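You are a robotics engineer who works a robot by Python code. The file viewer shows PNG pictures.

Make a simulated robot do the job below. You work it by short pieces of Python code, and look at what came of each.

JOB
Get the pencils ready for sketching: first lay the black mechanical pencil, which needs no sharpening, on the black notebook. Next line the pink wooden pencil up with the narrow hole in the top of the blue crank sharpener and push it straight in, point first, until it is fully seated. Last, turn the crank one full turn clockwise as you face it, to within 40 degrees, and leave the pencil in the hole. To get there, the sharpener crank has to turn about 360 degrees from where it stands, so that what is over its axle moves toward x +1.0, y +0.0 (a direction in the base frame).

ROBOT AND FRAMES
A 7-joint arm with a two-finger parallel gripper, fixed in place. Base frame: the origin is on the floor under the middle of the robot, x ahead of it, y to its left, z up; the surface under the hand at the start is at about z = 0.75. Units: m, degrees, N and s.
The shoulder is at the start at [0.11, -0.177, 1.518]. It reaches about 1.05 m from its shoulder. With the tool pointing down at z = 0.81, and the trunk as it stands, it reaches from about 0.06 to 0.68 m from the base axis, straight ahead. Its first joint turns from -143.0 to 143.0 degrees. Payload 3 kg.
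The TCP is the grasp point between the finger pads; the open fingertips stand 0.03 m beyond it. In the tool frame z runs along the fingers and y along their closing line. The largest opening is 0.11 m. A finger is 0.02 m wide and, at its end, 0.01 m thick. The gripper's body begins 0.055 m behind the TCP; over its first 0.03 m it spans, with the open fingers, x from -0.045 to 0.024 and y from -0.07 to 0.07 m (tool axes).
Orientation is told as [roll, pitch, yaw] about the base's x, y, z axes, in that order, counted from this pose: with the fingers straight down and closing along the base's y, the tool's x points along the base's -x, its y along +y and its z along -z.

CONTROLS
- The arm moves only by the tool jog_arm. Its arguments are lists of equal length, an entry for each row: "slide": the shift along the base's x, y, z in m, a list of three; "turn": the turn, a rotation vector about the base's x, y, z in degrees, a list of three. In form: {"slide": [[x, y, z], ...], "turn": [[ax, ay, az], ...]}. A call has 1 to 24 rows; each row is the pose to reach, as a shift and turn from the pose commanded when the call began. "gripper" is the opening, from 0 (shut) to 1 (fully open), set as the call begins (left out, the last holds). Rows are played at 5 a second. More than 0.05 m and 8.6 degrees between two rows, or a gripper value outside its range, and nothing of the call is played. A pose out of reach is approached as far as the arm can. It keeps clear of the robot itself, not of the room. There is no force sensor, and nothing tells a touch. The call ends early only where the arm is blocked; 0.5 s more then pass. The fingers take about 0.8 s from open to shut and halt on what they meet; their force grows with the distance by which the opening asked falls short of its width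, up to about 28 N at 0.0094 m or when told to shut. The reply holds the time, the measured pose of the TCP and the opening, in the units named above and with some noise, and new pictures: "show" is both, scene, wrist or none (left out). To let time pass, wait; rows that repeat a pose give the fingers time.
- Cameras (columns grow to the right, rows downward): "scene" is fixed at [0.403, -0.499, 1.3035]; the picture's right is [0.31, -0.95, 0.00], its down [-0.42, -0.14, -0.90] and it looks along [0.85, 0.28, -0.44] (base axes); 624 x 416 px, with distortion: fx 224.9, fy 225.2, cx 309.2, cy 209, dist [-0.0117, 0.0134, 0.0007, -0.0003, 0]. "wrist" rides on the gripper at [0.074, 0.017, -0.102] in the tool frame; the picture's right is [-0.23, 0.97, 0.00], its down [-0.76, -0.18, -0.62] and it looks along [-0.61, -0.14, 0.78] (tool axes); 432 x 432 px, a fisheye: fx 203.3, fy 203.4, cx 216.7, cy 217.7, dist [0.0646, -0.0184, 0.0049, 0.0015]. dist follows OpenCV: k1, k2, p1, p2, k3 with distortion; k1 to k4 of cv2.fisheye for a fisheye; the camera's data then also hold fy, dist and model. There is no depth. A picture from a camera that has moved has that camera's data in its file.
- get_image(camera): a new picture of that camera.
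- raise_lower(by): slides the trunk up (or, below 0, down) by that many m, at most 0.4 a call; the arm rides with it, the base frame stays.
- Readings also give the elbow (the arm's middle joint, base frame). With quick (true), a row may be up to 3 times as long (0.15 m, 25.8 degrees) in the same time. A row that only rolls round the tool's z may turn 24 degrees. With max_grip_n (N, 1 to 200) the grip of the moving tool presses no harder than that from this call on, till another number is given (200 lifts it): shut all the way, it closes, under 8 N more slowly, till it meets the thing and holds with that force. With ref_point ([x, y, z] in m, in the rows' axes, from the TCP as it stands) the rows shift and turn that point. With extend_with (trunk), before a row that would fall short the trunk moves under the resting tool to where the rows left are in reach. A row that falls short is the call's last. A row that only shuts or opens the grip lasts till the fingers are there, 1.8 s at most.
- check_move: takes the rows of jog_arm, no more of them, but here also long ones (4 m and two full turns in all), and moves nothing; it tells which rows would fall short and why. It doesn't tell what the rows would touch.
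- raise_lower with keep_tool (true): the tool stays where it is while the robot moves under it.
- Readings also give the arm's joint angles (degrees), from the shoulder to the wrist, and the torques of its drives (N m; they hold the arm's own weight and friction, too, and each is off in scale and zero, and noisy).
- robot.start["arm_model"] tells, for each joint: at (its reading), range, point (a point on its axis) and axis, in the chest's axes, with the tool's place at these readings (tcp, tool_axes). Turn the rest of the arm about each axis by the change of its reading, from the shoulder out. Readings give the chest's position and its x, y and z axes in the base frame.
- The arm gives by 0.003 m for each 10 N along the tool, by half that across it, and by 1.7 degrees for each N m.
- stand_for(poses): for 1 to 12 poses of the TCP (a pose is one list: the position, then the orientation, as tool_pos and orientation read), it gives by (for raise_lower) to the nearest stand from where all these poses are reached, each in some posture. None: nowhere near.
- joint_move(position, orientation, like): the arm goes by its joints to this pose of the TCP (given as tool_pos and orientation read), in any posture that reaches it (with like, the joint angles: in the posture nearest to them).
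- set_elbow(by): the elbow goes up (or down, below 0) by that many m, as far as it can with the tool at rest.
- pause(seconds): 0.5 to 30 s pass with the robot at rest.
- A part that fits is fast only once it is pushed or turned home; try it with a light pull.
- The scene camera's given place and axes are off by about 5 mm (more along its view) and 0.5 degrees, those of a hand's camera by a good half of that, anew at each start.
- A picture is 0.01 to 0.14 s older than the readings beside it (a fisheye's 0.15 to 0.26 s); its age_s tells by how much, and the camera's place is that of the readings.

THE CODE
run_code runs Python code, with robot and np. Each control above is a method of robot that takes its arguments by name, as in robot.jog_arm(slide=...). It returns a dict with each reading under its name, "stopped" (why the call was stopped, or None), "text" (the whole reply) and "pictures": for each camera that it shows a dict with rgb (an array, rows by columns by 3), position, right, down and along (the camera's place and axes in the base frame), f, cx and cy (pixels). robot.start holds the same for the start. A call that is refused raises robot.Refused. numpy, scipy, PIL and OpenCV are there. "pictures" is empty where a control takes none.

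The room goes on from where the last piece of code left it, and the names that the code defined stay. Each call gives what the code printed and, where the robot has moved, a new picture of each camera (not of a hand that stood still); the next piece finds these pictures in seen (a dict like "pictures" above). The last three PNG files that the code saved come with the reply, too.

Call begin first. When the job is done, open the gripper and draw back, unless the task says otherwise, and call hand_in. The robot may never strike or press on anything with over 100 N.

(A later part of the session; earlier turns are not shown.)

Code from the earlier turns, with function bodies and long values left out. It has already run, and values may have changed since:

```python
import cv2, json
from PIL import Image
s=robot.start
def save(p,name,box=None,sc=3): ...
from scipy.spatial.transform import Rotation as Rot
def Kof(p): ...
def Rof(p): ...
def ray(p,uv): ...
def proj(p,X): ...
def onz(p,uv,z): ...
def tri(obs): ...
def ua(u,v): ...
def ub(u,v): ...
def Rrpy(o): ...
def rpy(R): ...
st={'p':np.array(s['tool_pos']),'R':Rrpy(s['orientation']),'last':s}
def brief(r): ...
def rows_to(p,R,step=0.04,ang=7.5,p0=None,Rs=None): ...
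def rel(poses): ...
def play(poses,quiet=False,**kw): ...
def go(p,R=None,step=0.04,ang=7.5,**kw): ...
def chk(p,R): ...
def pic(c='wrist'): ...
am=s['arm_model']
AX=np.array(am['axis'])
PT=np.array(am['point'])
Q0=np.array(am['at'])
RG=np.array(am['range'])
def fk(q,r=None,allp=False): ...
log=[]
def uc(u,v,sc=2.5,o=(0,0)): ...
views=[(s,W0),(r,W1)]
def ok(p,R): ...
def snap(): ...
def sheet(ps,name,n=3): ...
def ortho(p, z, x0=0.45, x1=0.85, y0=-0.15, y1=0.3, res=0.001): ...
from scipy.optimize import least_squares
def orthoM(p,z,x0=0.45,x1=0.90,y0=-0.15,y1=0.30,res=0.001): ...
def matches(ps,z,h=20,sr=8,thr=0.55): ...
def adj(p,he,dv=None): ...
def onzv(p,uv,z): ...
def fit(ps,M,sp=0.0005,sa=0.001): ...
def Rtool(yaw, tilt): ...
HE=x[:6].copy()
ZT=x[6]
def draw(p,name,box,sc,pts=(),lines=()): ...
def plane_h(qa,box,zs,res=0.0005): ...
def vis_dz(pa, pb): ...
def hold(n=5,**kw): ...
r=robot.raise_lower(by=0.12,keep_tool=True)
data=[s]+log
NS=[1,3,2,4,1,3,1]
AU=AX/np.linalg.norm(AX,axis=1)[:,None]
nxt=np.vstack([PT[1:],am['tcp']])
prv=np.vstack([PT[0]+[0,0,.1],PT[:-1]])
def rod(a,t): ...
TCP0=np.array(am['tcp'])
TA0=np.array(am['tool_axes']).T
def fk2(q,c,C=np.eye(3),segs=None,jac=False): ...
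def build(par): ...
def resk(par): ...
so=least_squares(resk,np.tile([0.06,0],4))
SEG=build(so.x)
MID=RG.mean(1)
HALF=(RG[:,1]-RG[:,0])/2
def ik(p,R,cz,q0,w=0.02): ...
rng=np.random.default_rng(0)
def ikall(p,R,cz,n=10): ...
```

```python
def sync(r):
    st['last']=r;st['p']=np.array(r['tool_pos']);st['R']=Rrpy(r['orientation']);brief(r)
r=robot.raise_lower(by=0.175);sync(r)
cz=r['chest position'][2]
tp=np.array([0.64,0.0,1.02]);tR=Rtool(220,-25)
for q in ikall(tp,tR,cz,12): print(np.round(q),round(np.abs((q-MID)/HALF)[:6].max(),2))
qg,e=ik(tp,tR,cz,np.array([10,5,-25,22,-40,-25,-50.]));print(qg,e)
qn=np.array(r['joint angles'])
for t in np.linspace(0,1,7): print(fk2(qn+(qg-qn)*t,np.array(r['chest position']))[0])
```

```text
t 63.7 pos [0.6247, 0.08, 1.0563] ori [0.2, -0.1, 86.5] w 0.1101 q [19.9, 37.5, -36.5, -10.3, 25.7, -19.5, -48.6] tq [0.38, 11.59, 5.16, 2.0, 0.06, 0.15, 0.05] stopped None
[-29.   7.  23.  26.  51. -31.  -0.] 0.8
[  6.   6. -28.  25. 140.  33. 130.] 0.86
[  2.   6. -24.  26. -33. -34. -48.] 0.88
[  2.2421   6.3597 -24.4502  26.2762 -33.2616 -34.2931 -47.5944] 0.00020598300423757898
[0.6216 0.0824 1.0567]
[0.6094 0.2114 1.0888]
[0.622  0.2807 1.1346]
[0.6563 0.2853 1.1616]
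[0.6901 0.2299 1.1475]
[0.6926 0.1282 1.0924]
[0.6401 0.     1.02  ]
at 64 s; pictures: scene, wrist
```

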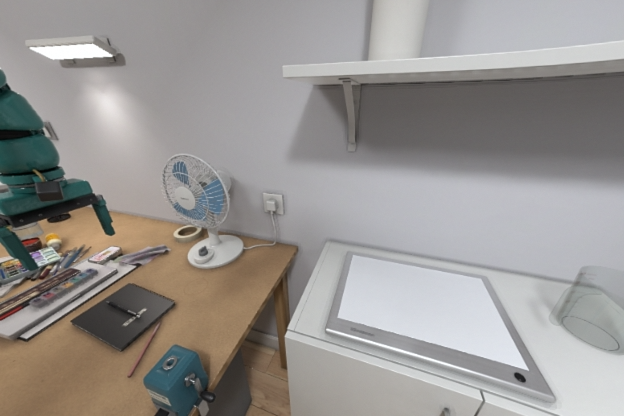

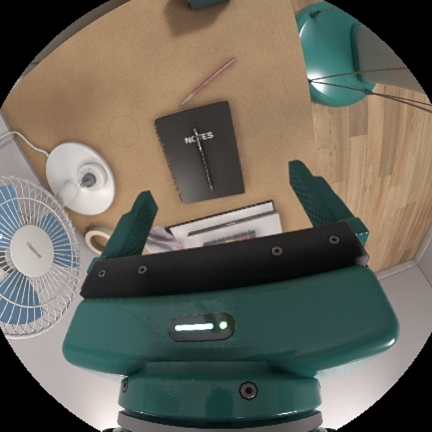

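```python
r=robot.joint_move(position=tp.tolist(),orientation=rpy(tR).tolist(),like=qg.tolist());sync(r);log.append(r)
st['p']=tp.copy();st['R']=tR
n1=len(views)
for p_,R in [([0.64,-0.10,0.96],Rtool(210,-25)),([0.62,-0.15,0.93],Rtool(180,-25)),([0.60,-0.16,0.93],Rtool(270,-15))]:
    if ok(p_,R):
        go(p_,R);snap()
sheet([v[1] for v in views[n1:]],'a.png',3)
```

```text
t 69.0 pos [0.6389, -0.0009, 1.0202] ori [-0.1, -25.0, 40.1] w 0.1101 q [1.5, 6.5, -24.1, 26.6, -33.0, -34.7, -47.7] tq [-0.28, 13.71, -5.1, 2.03, 0.59, 0.28, 0.03] stopped None
t 70.3 pos [0.6401, -0.0993, 0.9583] ori [0.1, -25.0, 29.8] w 0.1101 q [12.4, 4.3, -21.5, 26.0, -26.6, -32.2, -47.6] tq [0.47, 12.43, -5.07, 2.23, 0.66, 0.28, 0.03] stopped None
t 72.8 pos [0.6199, -0.1505, 0.9302] ori [-0.1, -24.8, 0.3] w 0.1101 q [13.3, 2.0, -23.8, 26.1, -39.6, -27.6, -23.9] tq [0.13, 12.27, -5.43, 2.33, 0.35, 0.51, 0.08] stopped None
t 76.4 pos [0.5986, -0.1594, 0.9302] ori [0.0, -15.1, 90.0] w 0.1101 q [22.2, 7.1, -17.9, 23.1, -20.8, -39.5, -106.9] tq [0.71, 14.42, -5.1, 3.12, 0.65, -0.1, 0.06] stopped None
at 77 s; pictures: scene, wrist, a.png
```

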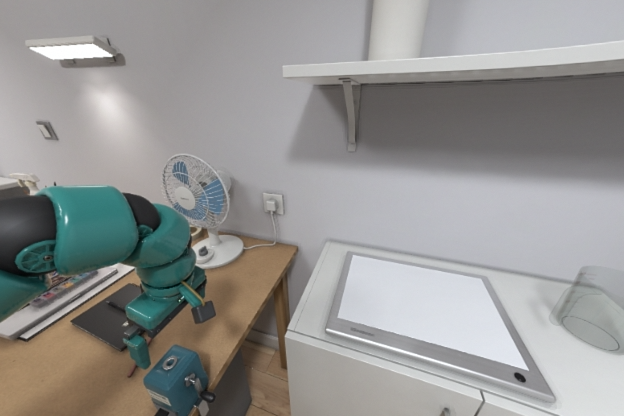

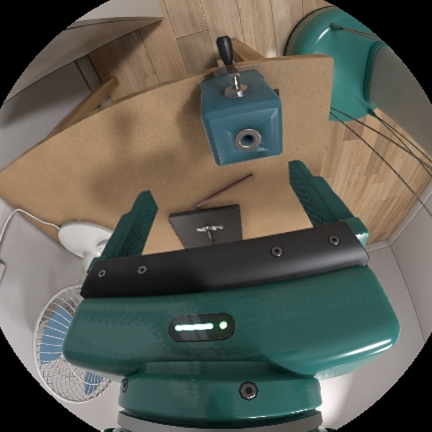

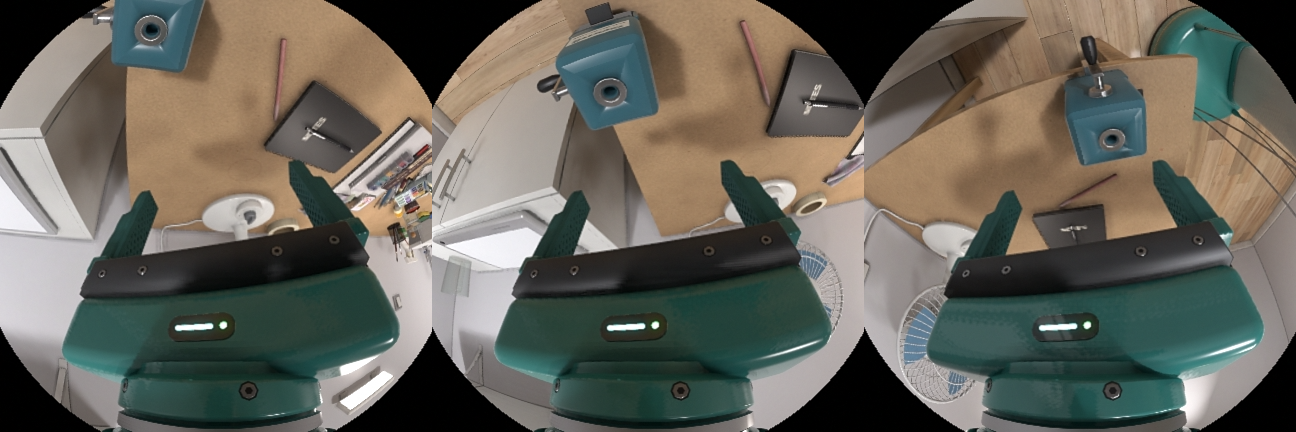

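```python
for p_,R in [([0.60,-0.22,0.93],Rtool(260,-30)),([0.59,-0.28,0.89],Rtool(260,-40)),([0.60,-0.29,0.89],Rtool(220,-35)),([0.61,-0.28,0.89],Rtool(180,-35)),([0.63,-0.24,0.94],Rtool(180,-20)),([0.67,-0.178,0.92],Rtool(180,-15))]:
    if ok(p_,R):
        go(p_,R);snap()
sheet([v[1] for v in views[n1+3:]],'a.png',3)
```

```text
t 77.9 pos [0.5987, -0.2188, 0.9319] ori [-0.2, -30.2, 80.2] w 0.1101 q [44.3, 6.4, -22.0, 21.2, -13.5, -39.5, -109.5] tq [-0.33, 12.57, -8.02, 2.04, 0.93, -0.2, 0.01] stopped None
t 79.9 pos [0.5888, -0.2807, 0.8882] ori [-0.3, -39.9, 80.3] w 0.1101 q [61.7, 9.1, -19.5, 13.9, 1.5, -36.2, -115.3] tq [0.28, 12.17, -8.33, 1.93, 1.27, -0.27, 0.05] stopped None
t 82.7 pos [0.5995, -0.2901, 0.8899] ori [0.3, -35.0, 39.9] w 0.1101 q [54.6, 2.4, -22.5, 22.1, -9.6, -32.4, -89.3] tq [-0.14, 10.84, -7.64, 1.89, 1.1, 0.07, 0.05] stopped None
t 84.9 pos [0.6116, -0.281, 0.8898] ori [0.2, -34.8, -0.3] w 0.1101 q [47.6, -1.7, -30.0, 23.5, -30.7, -22.0, -58.0] tq [-0.28, 8.19, -8.0, 1.75, 0.8, 0.32, -0.07] stopped None
t 86.3 pos [0.6288, -0.2384, 0.9412] ori [-0.2, -20.2, -0.1] w 0.1101 q [33.2, 3.1, -30.0, 23.7, -48.6, -28.4, -36.7] tq [0.73, 11.15, -7.52, 1.59, 0.47, 0.49, 0.0] stopped None
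t 87.6 pos [0.6692, -0.1783, 0.9177] ori [-0.1, -14.9, -0.1] w 0.1101 q [34.9, 6.1, -29.1, 17.5, -49.9, -27.6, -17.8] tq [0.98, 12.93, -9.54, 1.03, 0.22, 0.26, 0.07] stopped None
at 88 s; pictures: scene, wrist, a.png
```

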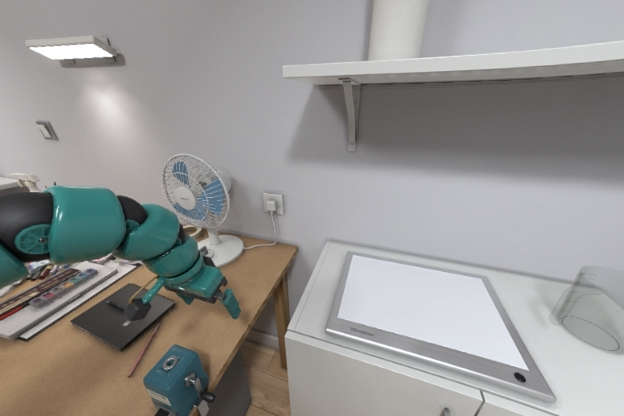

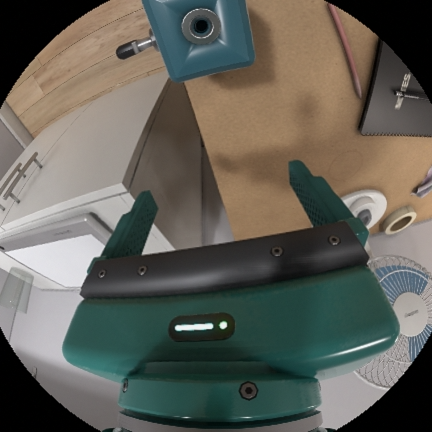

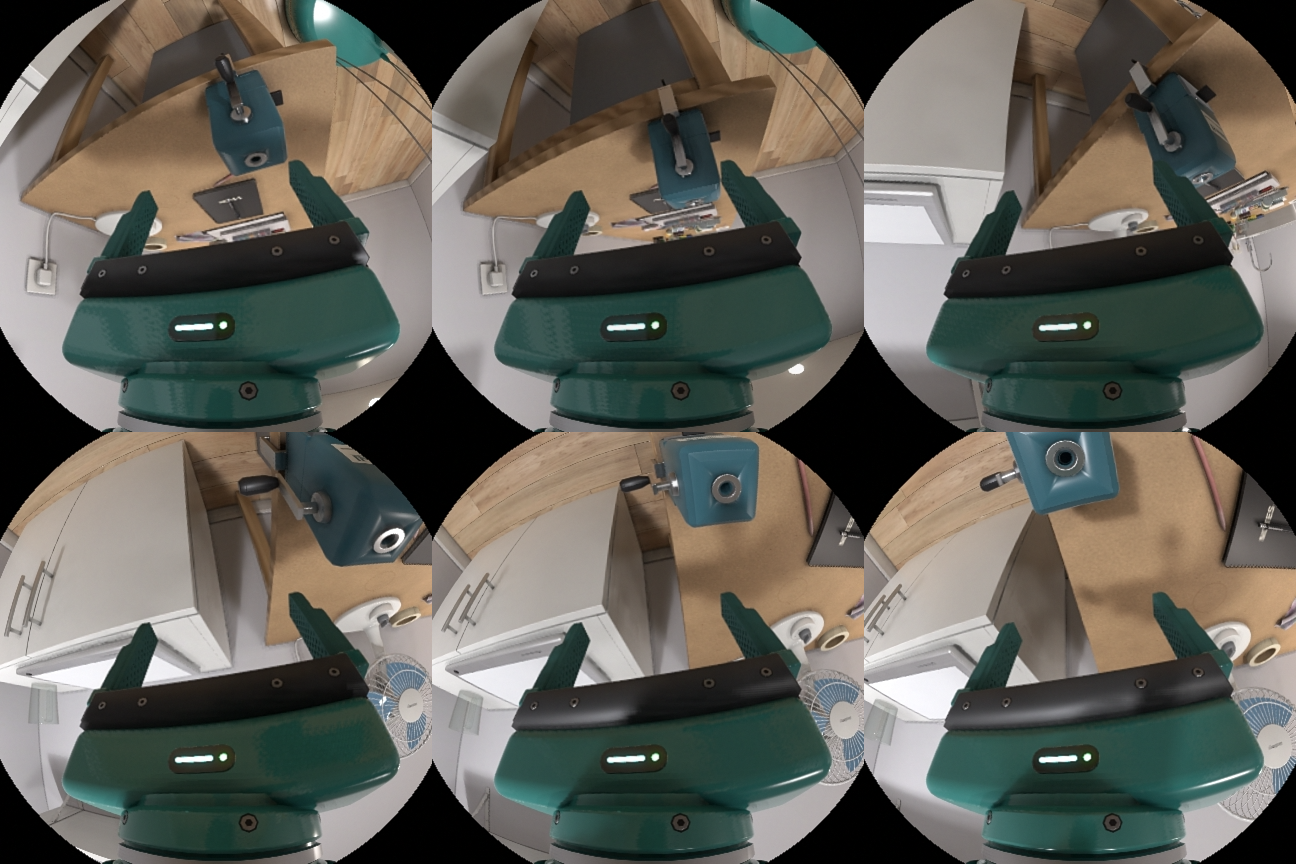

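```python
SV=[adj(v[1],HE) for v in views[n1:]]
def orthoG(p,c,ex,ey,half,res):
    n=int(round(2*half/res));a=(np.arange(n)-(n-1)/2)*res
    U,V=np.meshgrid(a,a)
    X=np.array(c)+U[...,None]*np.array(ex)+V[...,None]*np.array(ey)
    uv=proj(p,X.reshape(-1,3)).reshape(n,n,2).astype(np.float32)
    return cv2.remap(p['rgb'],uv[...,0],uv[...,1],cv2.INTER_CUBIC)
def grid(ims,name,n=3,cross=True):
    ims=[i.copy() for i in ims]
    for i in ims:
        h=i.shape[0]//2
        if cross: cv2.drawMarker(i,(h,h),(255,0,0),cv2.MARKER_CROSS,16,1)
    while len(ims)%n: ims.append(np.zeros_like(ims[0]))
    Image.fromarray(np.vstack([np.hstack(ims[i:i+n]) for i in range(0,len(ims),n)])).save(name)
H,e=tri([(SV[0],(151,30)),(SV[1],(610-432,93)),(SV[2],(248,139)),(SV[3],(256,160)),(SV[6],(389,540-432)),(SV[7],(726-432,489-432)),(SV[8],(201,26))]);print(H,e)
grid([orthoG(q,H,(0,-1,0),(-1,0,0),0.02,0.0001) for q in SV],'a.png')
```

```text
[ 0.5699 -0.1607  0.861 ] [array([0.4, 1.3]), array([-0.4,  0.3]), array([-0.4,  1.1]), array([ 0.4, -1.4]), array([0.5, 1.5]), array([-0.5, -1.5]), array([-0.3, -0.1])]
at 88 s; pictures: a.png
```

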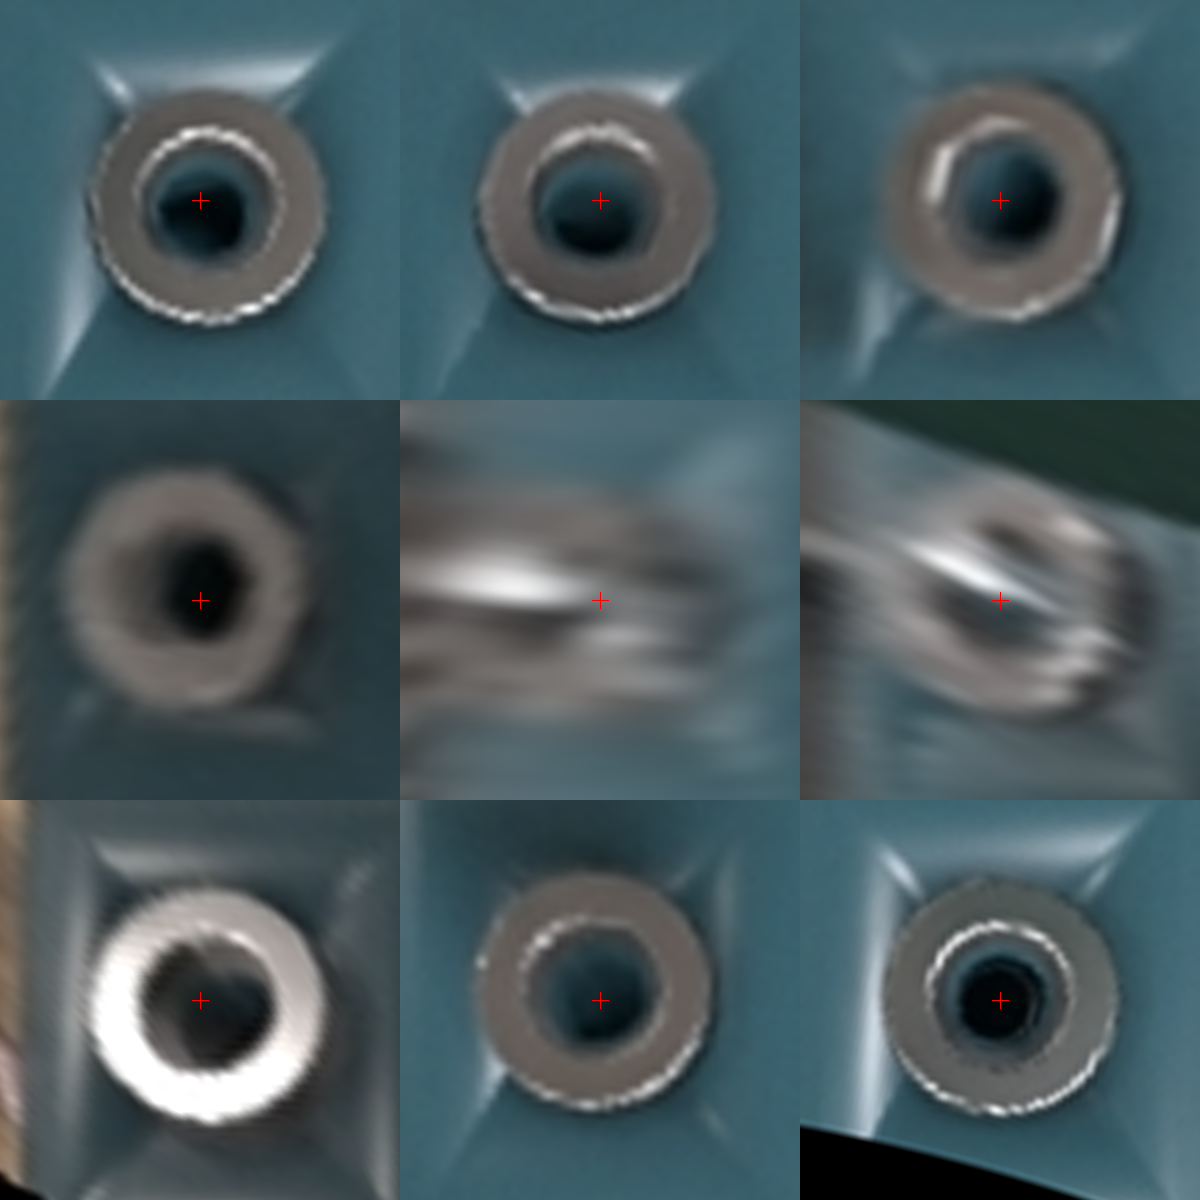

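```python
def virt(p,c,half=0.06,res=0.0003,up=(0,0,1)):
    d=np.array(c)-p['position'];d/=np.linalg.norm(d)
    ex=np.cross(d,up);ex/=np.linalg.norm(ex);ey=np.cross(d,ex)
    n=int(round(2*half/res))
    f=lambda u,v:(p,proj(p,np.array(c)+(u-(n-1)/2)*res*ex+(v-(n-1)/2)*res*ey))
    return orthoG(p,c,ex,ey,half,res),f
VV=[virt(SV[i],(0.57,-0.22,0.80),0.05,0.00025,(0,0,1) if i<7 else (1,0,0)) for i in (2,3,4,5,6,7,8,1)]
grid([v[0] for v in VV],'a.png',4,False)
```

```text
at 88 s; pictures: a.png
```

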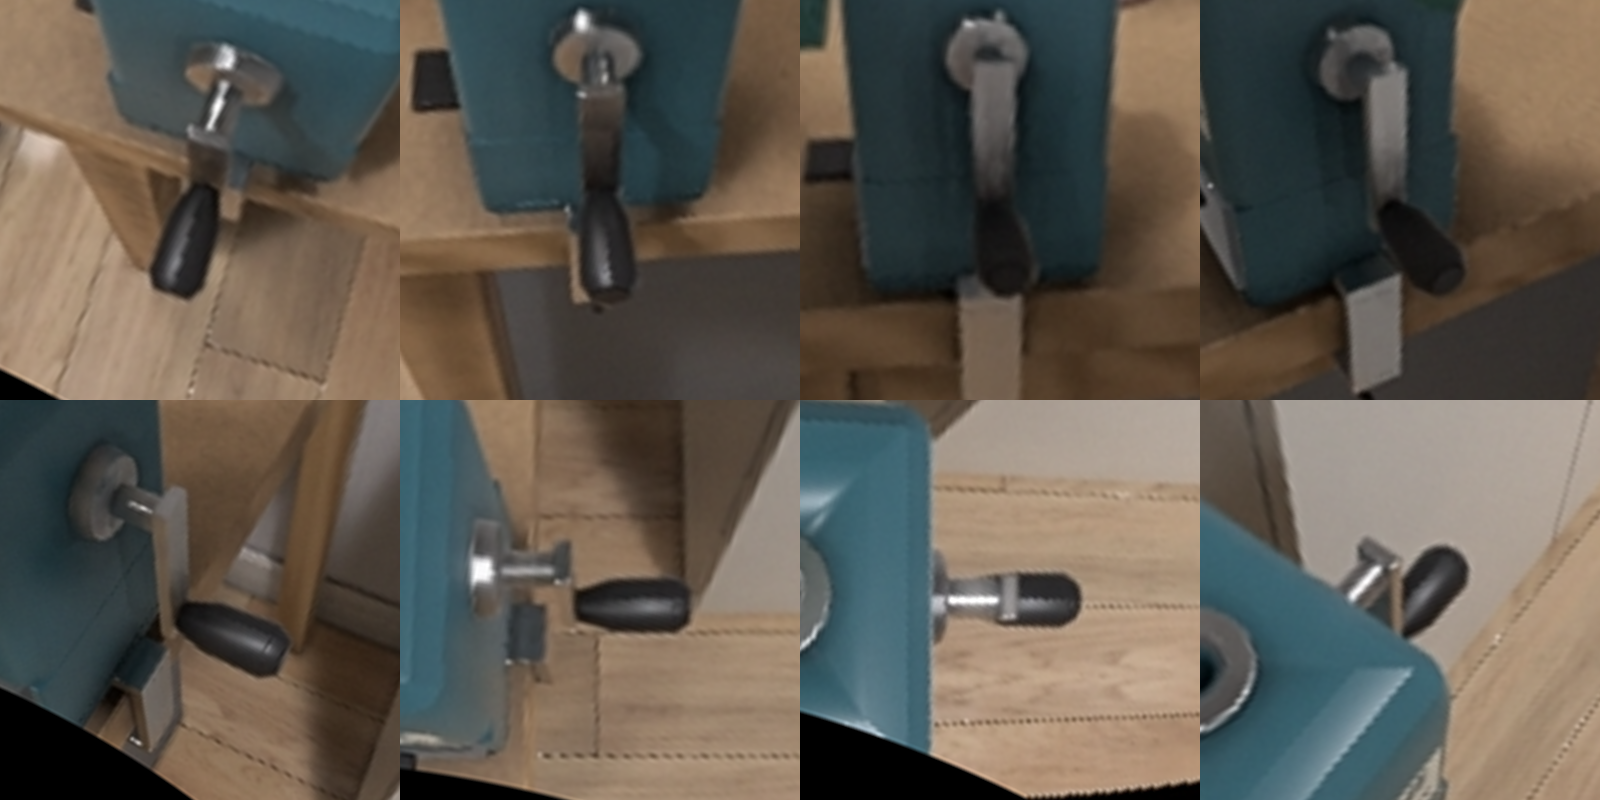

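```python
def T(lst): return tri([VV[(v//400)*4+u//400][1](u%400,v%400) for u,v in lst])
print('knob tip',T([(176,288),(608,288),(1006,275),(1446,276),(284,660),(688,605),(1080,600)]))
print('knob root',T([(203,190),(602,198),(1390,210),(182,614),(577,604)]))
print('arm top',T([(208,131),(601,89),(993,62),(1386,70),(172,494),(562,563),(1009,598),(1378,554)]))
print('hub face',T([(229,82),(598,58),(987,57),(1358,64),(116,494),(500,569)]))
q=SV[4]
grid([orthoG(q,(0.57,y_,0.80),(1,0,0),(0,0,-1),0.05,0.0002) for y_ in (-0.198,-0.218,-0.248)]+[orthoG(SV[6],(0.57,-0.22,0.80),(0,-1,0),(0,0,-1),0.05,0.0002)],'a.png',2)
```

```text
knob tip (array([ 0.5697, -0.243 ,  0.7937]), [array([ 1., -1.]), array([ 0.2, -1.6]), array([-0.9, -0.2]), array([0.1, 0.1]), array([2.8, 2.6]), array([-0.4, -0.2]), array([ 0.8, -0.8])])
knob root (array([ 0.5702, -0.2148,  0.7916]), [array([-0.4,  0.9]), array([ 0.7, -0.5]), array([-0.3, -0.5]), array([0.7, 1.2]), array([-0.7, -0.3])])
arm top (array([ 0.57  , -0.2121,  0.8335]), [array([-0.9, -0.2]), array([ 0.8, -0.6]), array([-0.7, -0.1]), array([ 0.8, -0.2]), array([ 1.6, -1.1]), array([-0.2, -0.3]), array([0.2, 0.3]), array([-0.4,  1.4])])
hub face (array([ 0.5702, -0.1983,  0.8281]), [array([-0.4, -0.3]), array([ 1. , -0.5]), array([-0.9, -0.4]), array([0.4, 0.4]), array([1.2, 0.6]), array([-0.3, -0.2])])
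at 88 s; pictures: a.png
```

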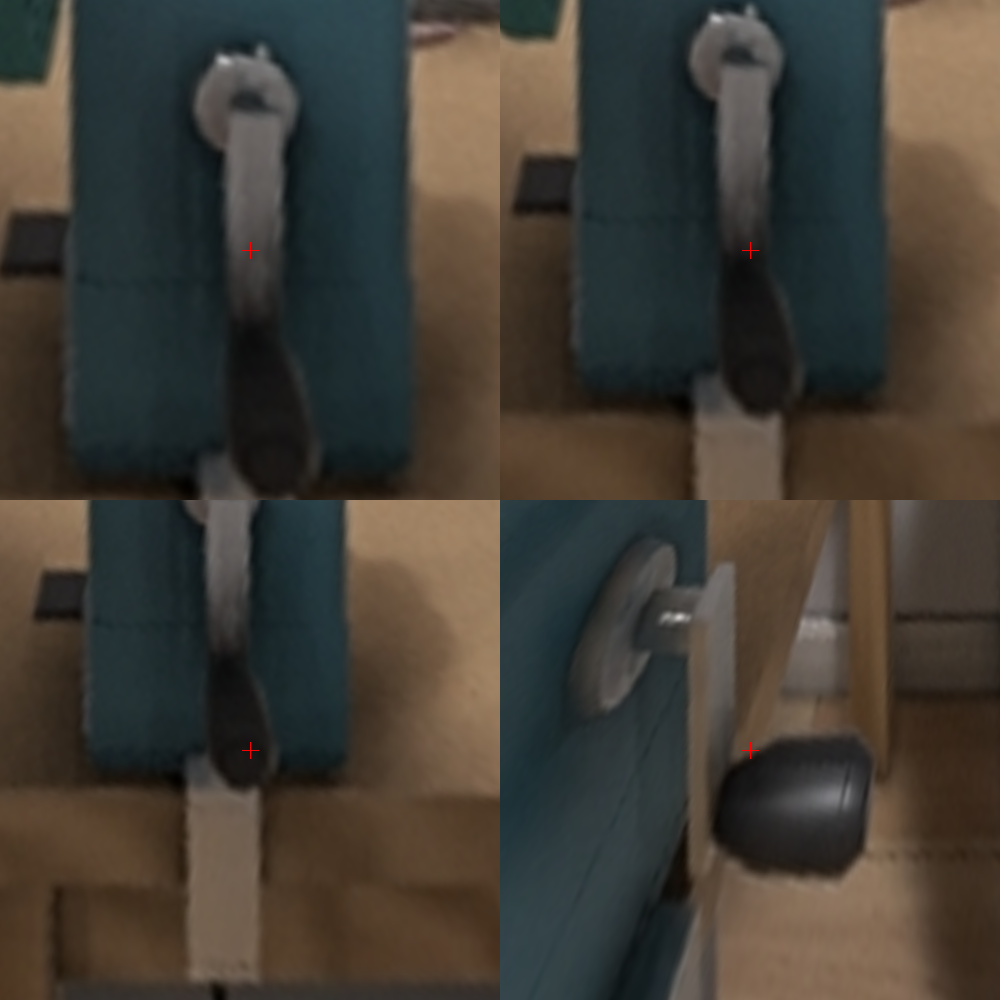

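```python
A=20
go([0.64,-0.08,0.94],Rtool(180,-10))
go([0.62,-0.02,0.92],Rtool(100,0))
go([0.59,-0.01,0.88],Rtool(23,10),gripper=0.35)
if ok([0.585,-0.008,0.83],Rtool(23,A)): go([0.585,-0.008,0.83],Rtool(23,A))
p=snap();q=adj(p,HE)
im=orthoG(q,(0.624,0.008,ZT+0.0037),(0,-1,0),(-1,0,0),0.09,0.0002);grid([im],'a.png',1)
```

```text
t 89.1 pos [0.6401, -0.0767, 0.9414] ori [-0.1, -10.2, 0.1] w 0.1101 q [20.7, 6.5, -30.0, 18.9, -55.3, -30.6, -7.9] tq [0.37, 13.13, -9.27, 2.01, 0.11, 0.34, 0.03] stopped None
t 91.8 pos [0.6194, -0.0202, 0.9217] ori [0.1, 0.0, -80.3] w 0.1101 q [18.5, 9.2, -27.8, 15.0, -47.8, -32.9, 86.4] tq [0.29, 12.89, -9.38, 3.11, 0.03, 0.01, 0.11] stopped None
t 94.5 pos [0.5892, -0.0088, 0.8809] ori [-0.1, 9.8, -157.1] w 0.0498 q [17.2, 3.8, -29.7, 18.2, -53.4, -27.8, 154.6] tq [1.02, 10.84, -9.33, 1.72, 0.16, 0.18, 0.01] stopped None
t 95.5 pos [0.5864, -0.0069, 0.831] ori [0.1, 19.7, -157.1] w 0.039 q [21.2, 0.9, -28.1, 17.7, -46.9, -21.6, 149.1] tq [-0.22, 9.54, -10.04, 1.39, 0.38, 0.23, -0.08] stopped None
at 96 s; pictures: scene, wrist, a.png
```

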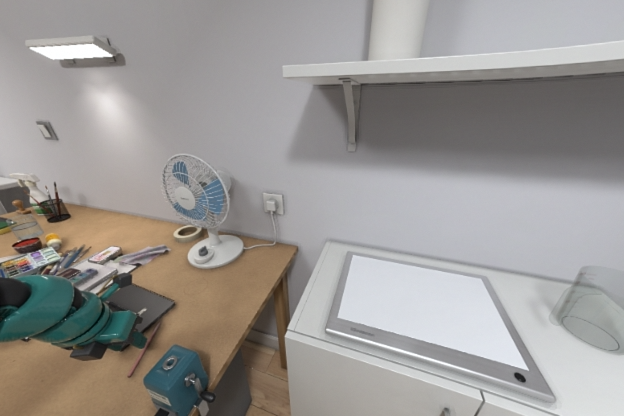

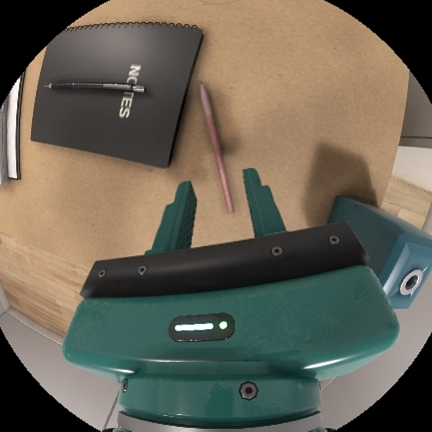

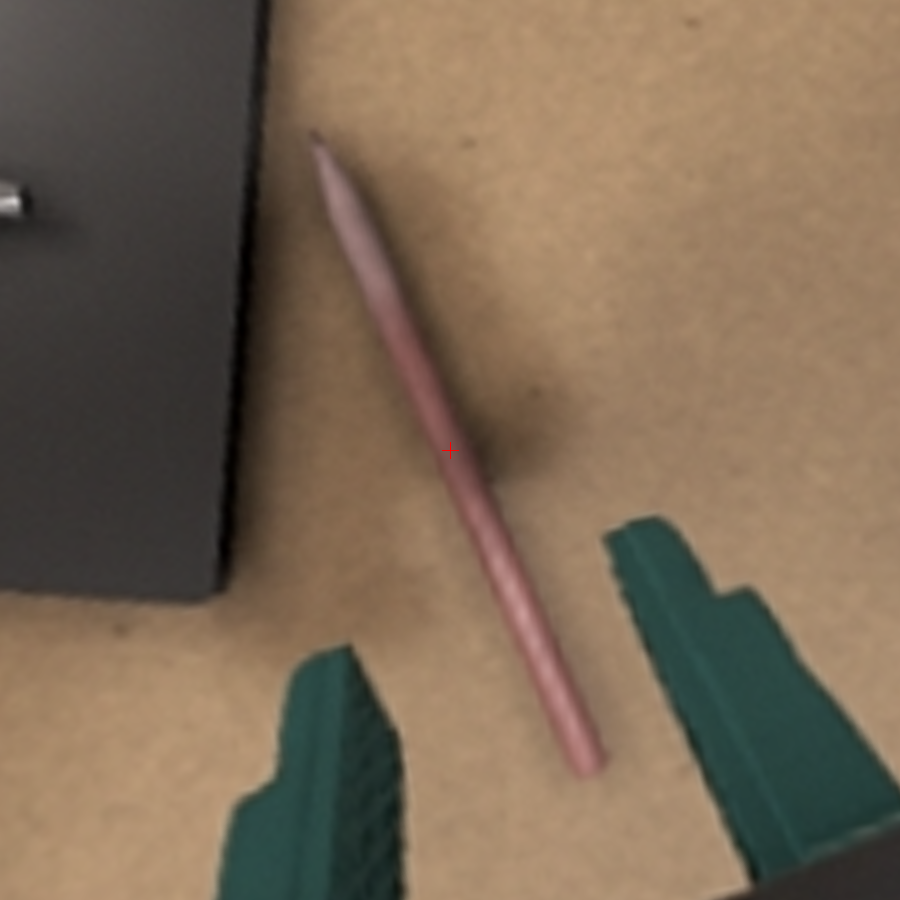

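```python
tipW=np.array([0.6877,0.0353,ZT+0.0036]);u=np.array([np.cos(np.radians(23.5)),np.sin(np.radians(23.5)),0])
RP=Rtool(23.5,A);PG=(tipW-0.1025*u)[:2];print(PG)
go([*PG,0.80],RP,step=0.015,gripper=0.25)
r=go([*PG,0.787],RP,step=0.006);t0=np.array(r['joint torques'])
for z in (0.785,0.784,0.783,0.782,0.781,0.780):
    r=go([*PG,z],RP)
    if r['joint torques'][1]<t0[1]-1.3 or abs(r['joint torques'][5]-t0[5])>0.35: print('touch',z);break
p=snap();Wpre=p;save(p,'a.png',(100,30,340,260),5)
```

```text
[ 0.5937 -0.0056]
t 97.6 pos [0.595, -0.0034, 0.7991] ori [0.1, 20.1, -156.8] w 0.0325 q [24.7, 2.0, -26.0, 14.8, -44.4, -19.6, 153.0] tq [0.77, 9.52, -10.05, 2.1, 0.34, 0.39, 0.02] stopped None
t 98.5 pos [0.5937, -0.0054, 0.7874] ori [0.0, 19.9, -156.7] w 0.0273 q [25.7, 2.4, -25.1, 13.7, -43.6, -18.8, 154.8] tq [0.34, 9.57, -11.11, 1.78, 0.32, 0.44, 0.02] stopped None
t 99.1 pos [0.5943, -0.0059, 0.7845] ori [-0.1, 19.9, -156.7] w 0.0273 q [25.9, 2.5, -25.0, 13.5, -43.5, -18.6, 154.9] tq [0.27, 9.2, -10.98, 1.8, 0.3, 0.5, -0.04] stopped None
t 99.8 pos [0.5933, -0.0044, 0.7842] ori [-0.1, 19.9, -156.7] w 0.0273 q [25.9, 2.5, -24.9, 13.4, -43.5, -18.5, 155.1] tq [0.59, 8.41, -10.95, 1.98, 0.27, 0.4, -0.06] stopped None
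t 100.0 pos [0.5934, -0.0045, 0.7842] ori [-0.1, 19.9, -156.7] w 0.0273 q [25.9, 2.5, -24.9, 13.4, -43.4, -18.5, 155.1] tq [0.27, 8.71, -10.62, 1.93, 0.25, 0.38, 0.0] stopped None
t 100.7 pos [0.5941, -0.0037, 0.7832] ori [-0.1, 19.9, -156.7] w 0.0273 q [26.1, 2.6, -24.8, 13.2, -43.4, -18.4, 155.6] tq [0.48, 8.62, -10.75, 1.79, 0.28, 0.38, -0.04] stopped None
t 101.1 pos [0.5937, -0.0054, 0.7819] ori [-0.1, 19.9, -156.7] w 0.0273 q [26.1, 2.6, -24.8, 13.2, -43.4, -18.4, 155.6] tq [0.29, 9.22, -10.5, 2.17, 0.26, 0.45, 0.0] stopped None
t 101.6 pos [0.5939, -0.0051, 0.7817] ori [-0.1, 19.9, -156.7] w 0.0273 q [26.1, 2.7, -24.7, 13.1, -43.4, -18.3, 155.8] tq [0.59, 7.91, -9.87, 1.28, 0.32, 0.22, 0.03] stopped None
touch 0.78
at 102 s; pictures: scene, wrist, a.png
```

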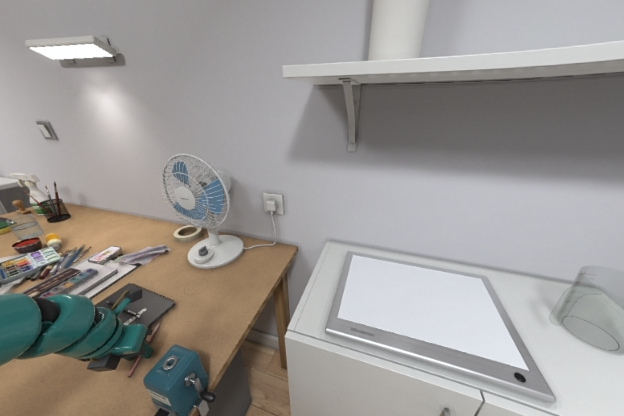

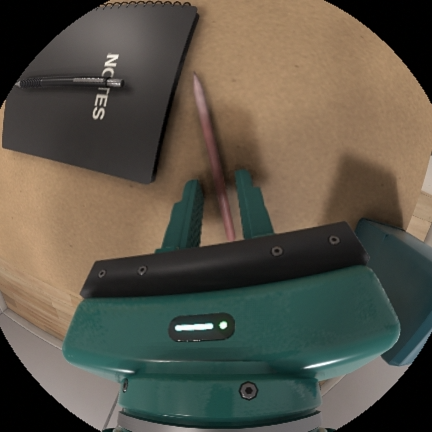

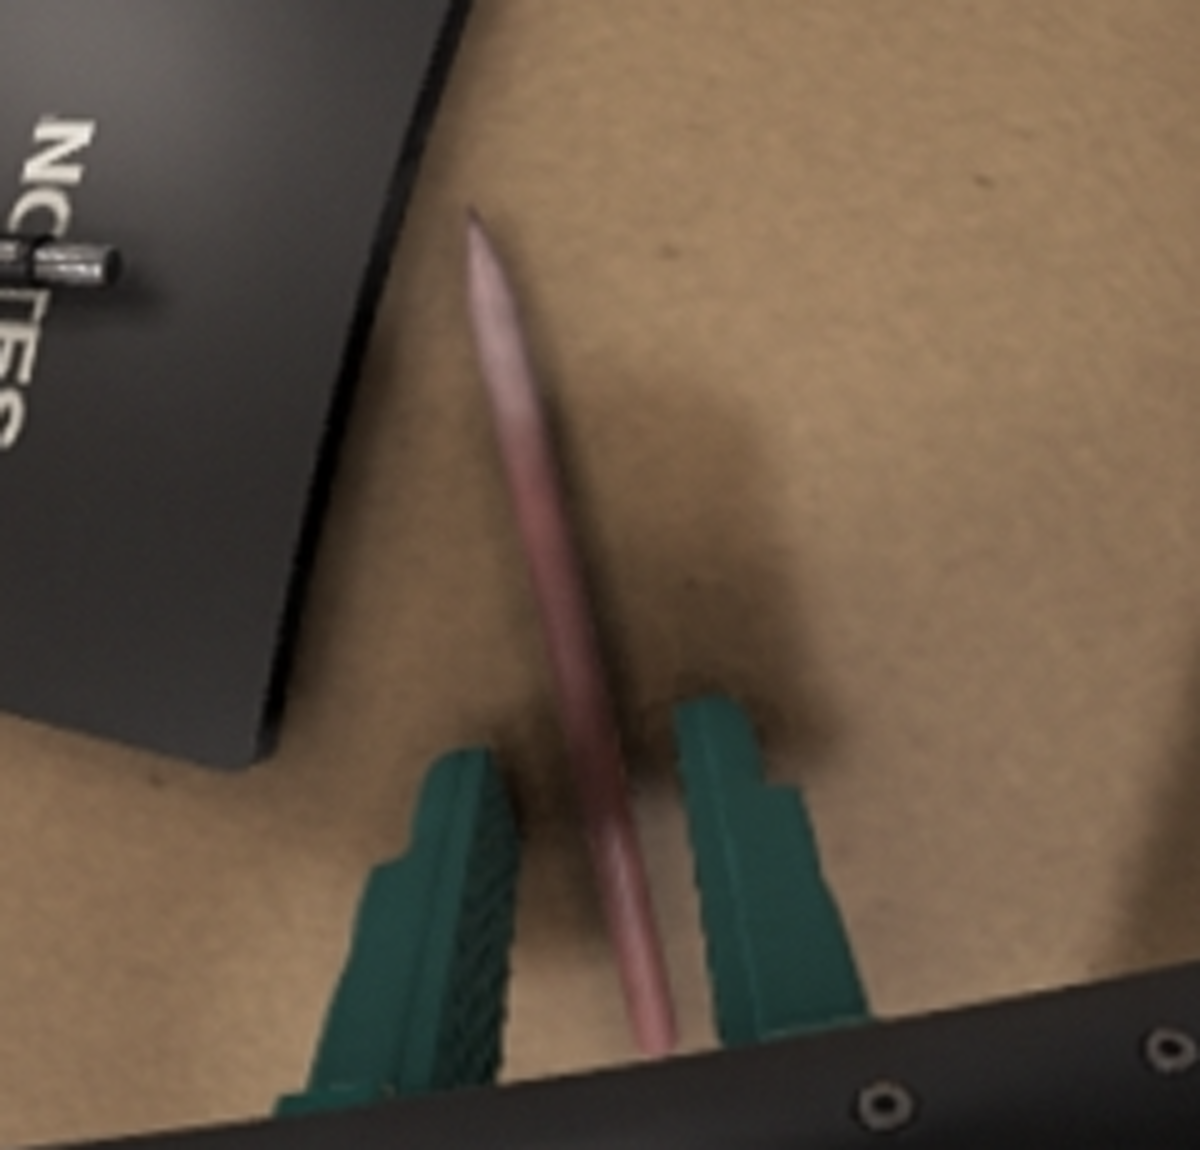

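```python
go([*PG,0.7808],RP)
r=hold(8,gripper=0.0,max_grip_n=15)
r=hold(4,gripper=0.0,max_grip_n=200)
Wg=snap();rg=views[-1][0]
go([*PG,0.80],RP,step=0.006)
go([*PG,0.84],RP,step=0.015)
Wl=snap()
Image.fromarray(np.hstack([draw(w,None,(170,50,260,250),6) for w in (Wpre,Wg,Wl)])).save('a.png')
```

```text
t 102.3 pos [0.5939, -0.0051, 0.7817] ori [-0.1, 19.9, -156.7] w 0.0273 q [26.1, 2.7, -24.7, 13.1, -43.3, -18.4, 155.8] tq [0.15, 8.95, -9.91, 1.42, 0.2, 0.77, 0.01] stopped None
t 105.1 pos [0.5942, -0.0033, 0.7817] ori [-0.2, 19.8, -156.8] w 0.0062 q [26.3, 2.8, -24.8, 13.0, -43.1, -18.5, 155.8] tq [0.25, 8.79, -10.73, 1.87, 0.23, 0.43, 0.0] stopped None
t 106.0 pos [0.5942, -0.0033, 0.7817] ori [-0.3, 19.8, -156.7] w 0.0062 q [26.3, 2.8, -24.8, 13.0, -43.1, -18.5, 155.8] tq [0.34, 9.02, -10.78, 2.05, 0.21, 0.45, -0.01] stopped None
t 108.3 pos [0.5935, -0.0067, 0.8] ori [-0.3, 19.8, -156.7] w 0.0062 q [24.8, 2.1, -25.9, 14.8, -43.8, -19.8, 152.8] tq [0.74, 8.8, -10.7, 1.69, 0.38, 0.46, -0.01] stopped None
t 109.4 pos [0.5926, -0.0052, 0.8406] ori [-0.5, 19.7, -156.7] w 0.0062 q [20.6, 1.4, -28.2, 17.8, -46.3, -22.2, 148.9] tq [0.64, 9.13, -9.68, 2.05, 0.26, 0.38, 0.03] stopped None
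at 110 s; pictures: scene, wrist, a.png
```

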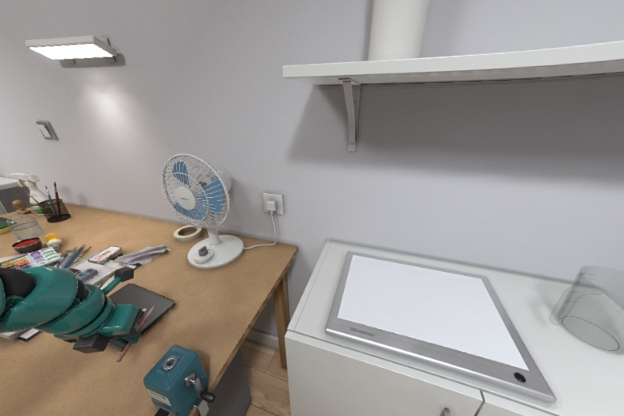

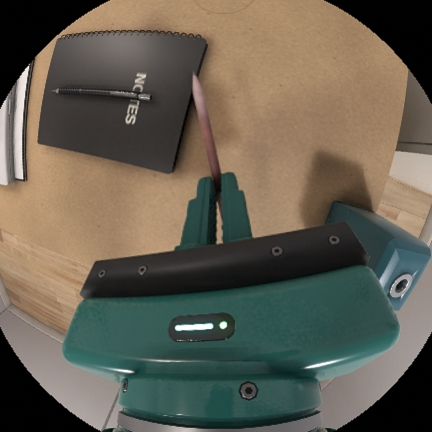

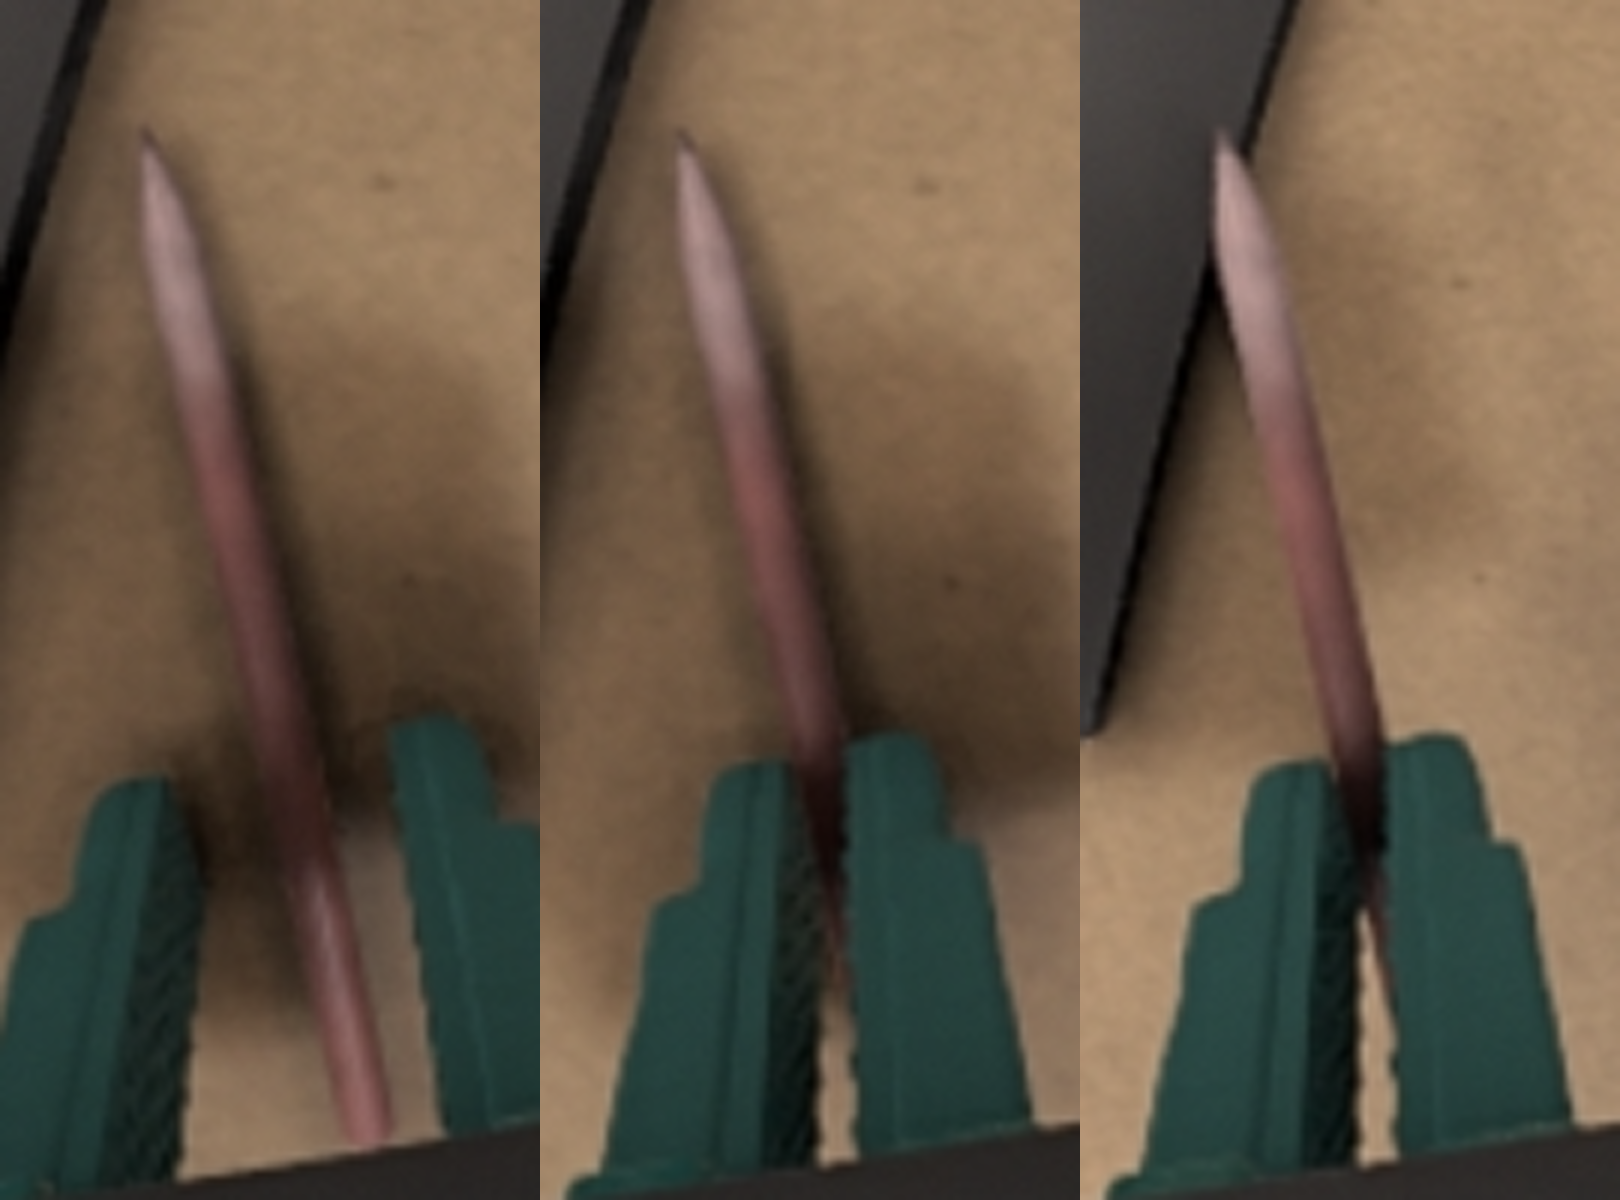

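```python
TIPuv=uc(142,130,6,(170,50))
Rg=Rrpy(rg['orientation']);qg_=adj(Wg,HE)
tipT=Rg.T@(onz(qg_,TIPuv,ZT+0.0036)-np.array(rg['tool_pos']));print('tip in tool',tipT, RP.T@(tipW-np.r_[PG,0.7817]))
axT=Rg.T@u;print('axis in tool',axT)
go([0.62,-0.02,0.93],Rtool(23.5,5))
go([0.63,-0.02,0.95],Rtool(100,-5))
go([0.64,-0.02,0.97],Rtool(180,-20))
RI=Rtool(180,-70)
print(RI@axT,RI@tipT)
if ok([0.60,-0.05,1.0],RI): go([0.60,-0.05,1.0],RI)
p=snap()
ok(np.array([0.57,-0.1607,0.88])-RI@tipT,RI);ok(np.array([0.57,-0.1607,0.79])-RI@tipT,RI)
```

```text
tip in tool [0.0858 0.0007 0.0598] [0.087  0.     0.0606]
axis in tool [ 0.9409 -0.0017  0.3387]
t 110.9 pos [0.6194, -0.022, 0.9306] ori [0.0, 5.1, -156.7] w 0.0062 q [17.1, 7.4, -29.4, 17.6, -51.9, -32.1, 156.9] tq [-0.35, 11.97, -9.34, 0.95, 0.06, 0.39, -0.02] stopped None
t 113.6 pos [0.6299, -0.0216, 0.9502] ori [0.2, -5.0, -79.9] w 0.0062 q [16.9, 10.4, -28.3, 14.4, -51.8, -33.5, 89.0] tq [0.08, 13.27, -9.54, 2.01, -0.19, 0.16, 0.13] stopped None
t 116.2 pos [0.6407, -0.0196, 0.9706] ori [0.0, -19.8, -0.2] w 0.0062 q [14.9, 4.7, -36.7, 20.5, -69.4, -27.3, -6.6] tq [0.41, 11.44, -9.37, 1.14, 0.05, 0.43, 0.06] stopped None
[-0.0035 -0.0017 -1.    ] [ 0.0269  0.0007 -0.1011]
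t 118.1 pos [0.5996, -0.0511, 1.001] ori [-0.5, -69.8, 0.7] w 0.0062 q [-9.7, -4.3, -24.2, 29.0, -26.8, -8.9, -21.9] tq [0.61, 7.89, -3.53, 2.71, 0.36, 0.73, 0.08] stopped None
at 119 s; pictures: scene, wrist
```

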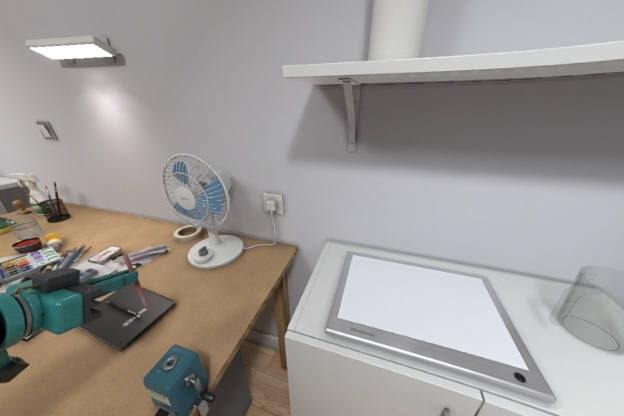

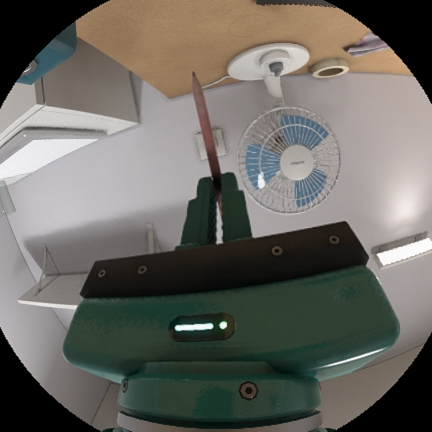

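```python
H=np.array([0.5700,-0.1607,0.8612])
def tcp_for(tip,R=None): return np.array(tip)-(RI if R is None else R)@tipT
go(tcp_for([0.575,-0.15,0.90]),RI,step=0.03)
go(tcp_for(H+[0,0,0.012]),RI,step=0.012)
def look(name='a.png'):
    p=snap();r=views[-1][0];q=adj(p,HE);S=pic('scene')
    Rm=Rrpy(r['orientation']);tip=np.array(r['tool_pos'])+Rm@tipT
    print('tip(reading)',tip,'axis',Rm@axT,'tq',r['joint torques'])
    a=draw(p,None,(150,20,250,130),8,[(proj(q,H),(255,0,0)),(proj(q,tip),(0,255,0))])
    b=draw(S,None,(120,270,220,380),8)
    Image.fromarray(np.hstack([a,b])).save(name);return p,S,r
pA,SA,rA=look()
```

```text
t 119.9 pos [0.5501, -0.1501, 1.001] ori [-0.2, -69.9, 0.1] w 0.0062 q [-4.5, -8.1, -10.8, 33.2, -4.1, -12.5, -16.8] tq [-0.1, 5.68, -1.07, 3.65, 0.26, 1.1, -0.04] stopped None
t 121.5 pos [0.5442, -0.1612, 0.9739] ori [-0.2, -70.0, 0.0] w 0.0062 q [-0.8, -8.3, -7.5, 31.9, 0.8, -10.8, -15.4] tq [-0.11, 4.89, -0.85, 4.09, 0.22, 1.05, -0.04] stopped None
tip(reading) [ 0.5709 -0.1606  0.8728] axis [-0.0052 -0.0029 -1.    ] tq [0.01, 5.4, -0.9, 3.75, 0.27, 1.14, -0.01]
at 122 s; pictures: scene, wrist, a.png
```

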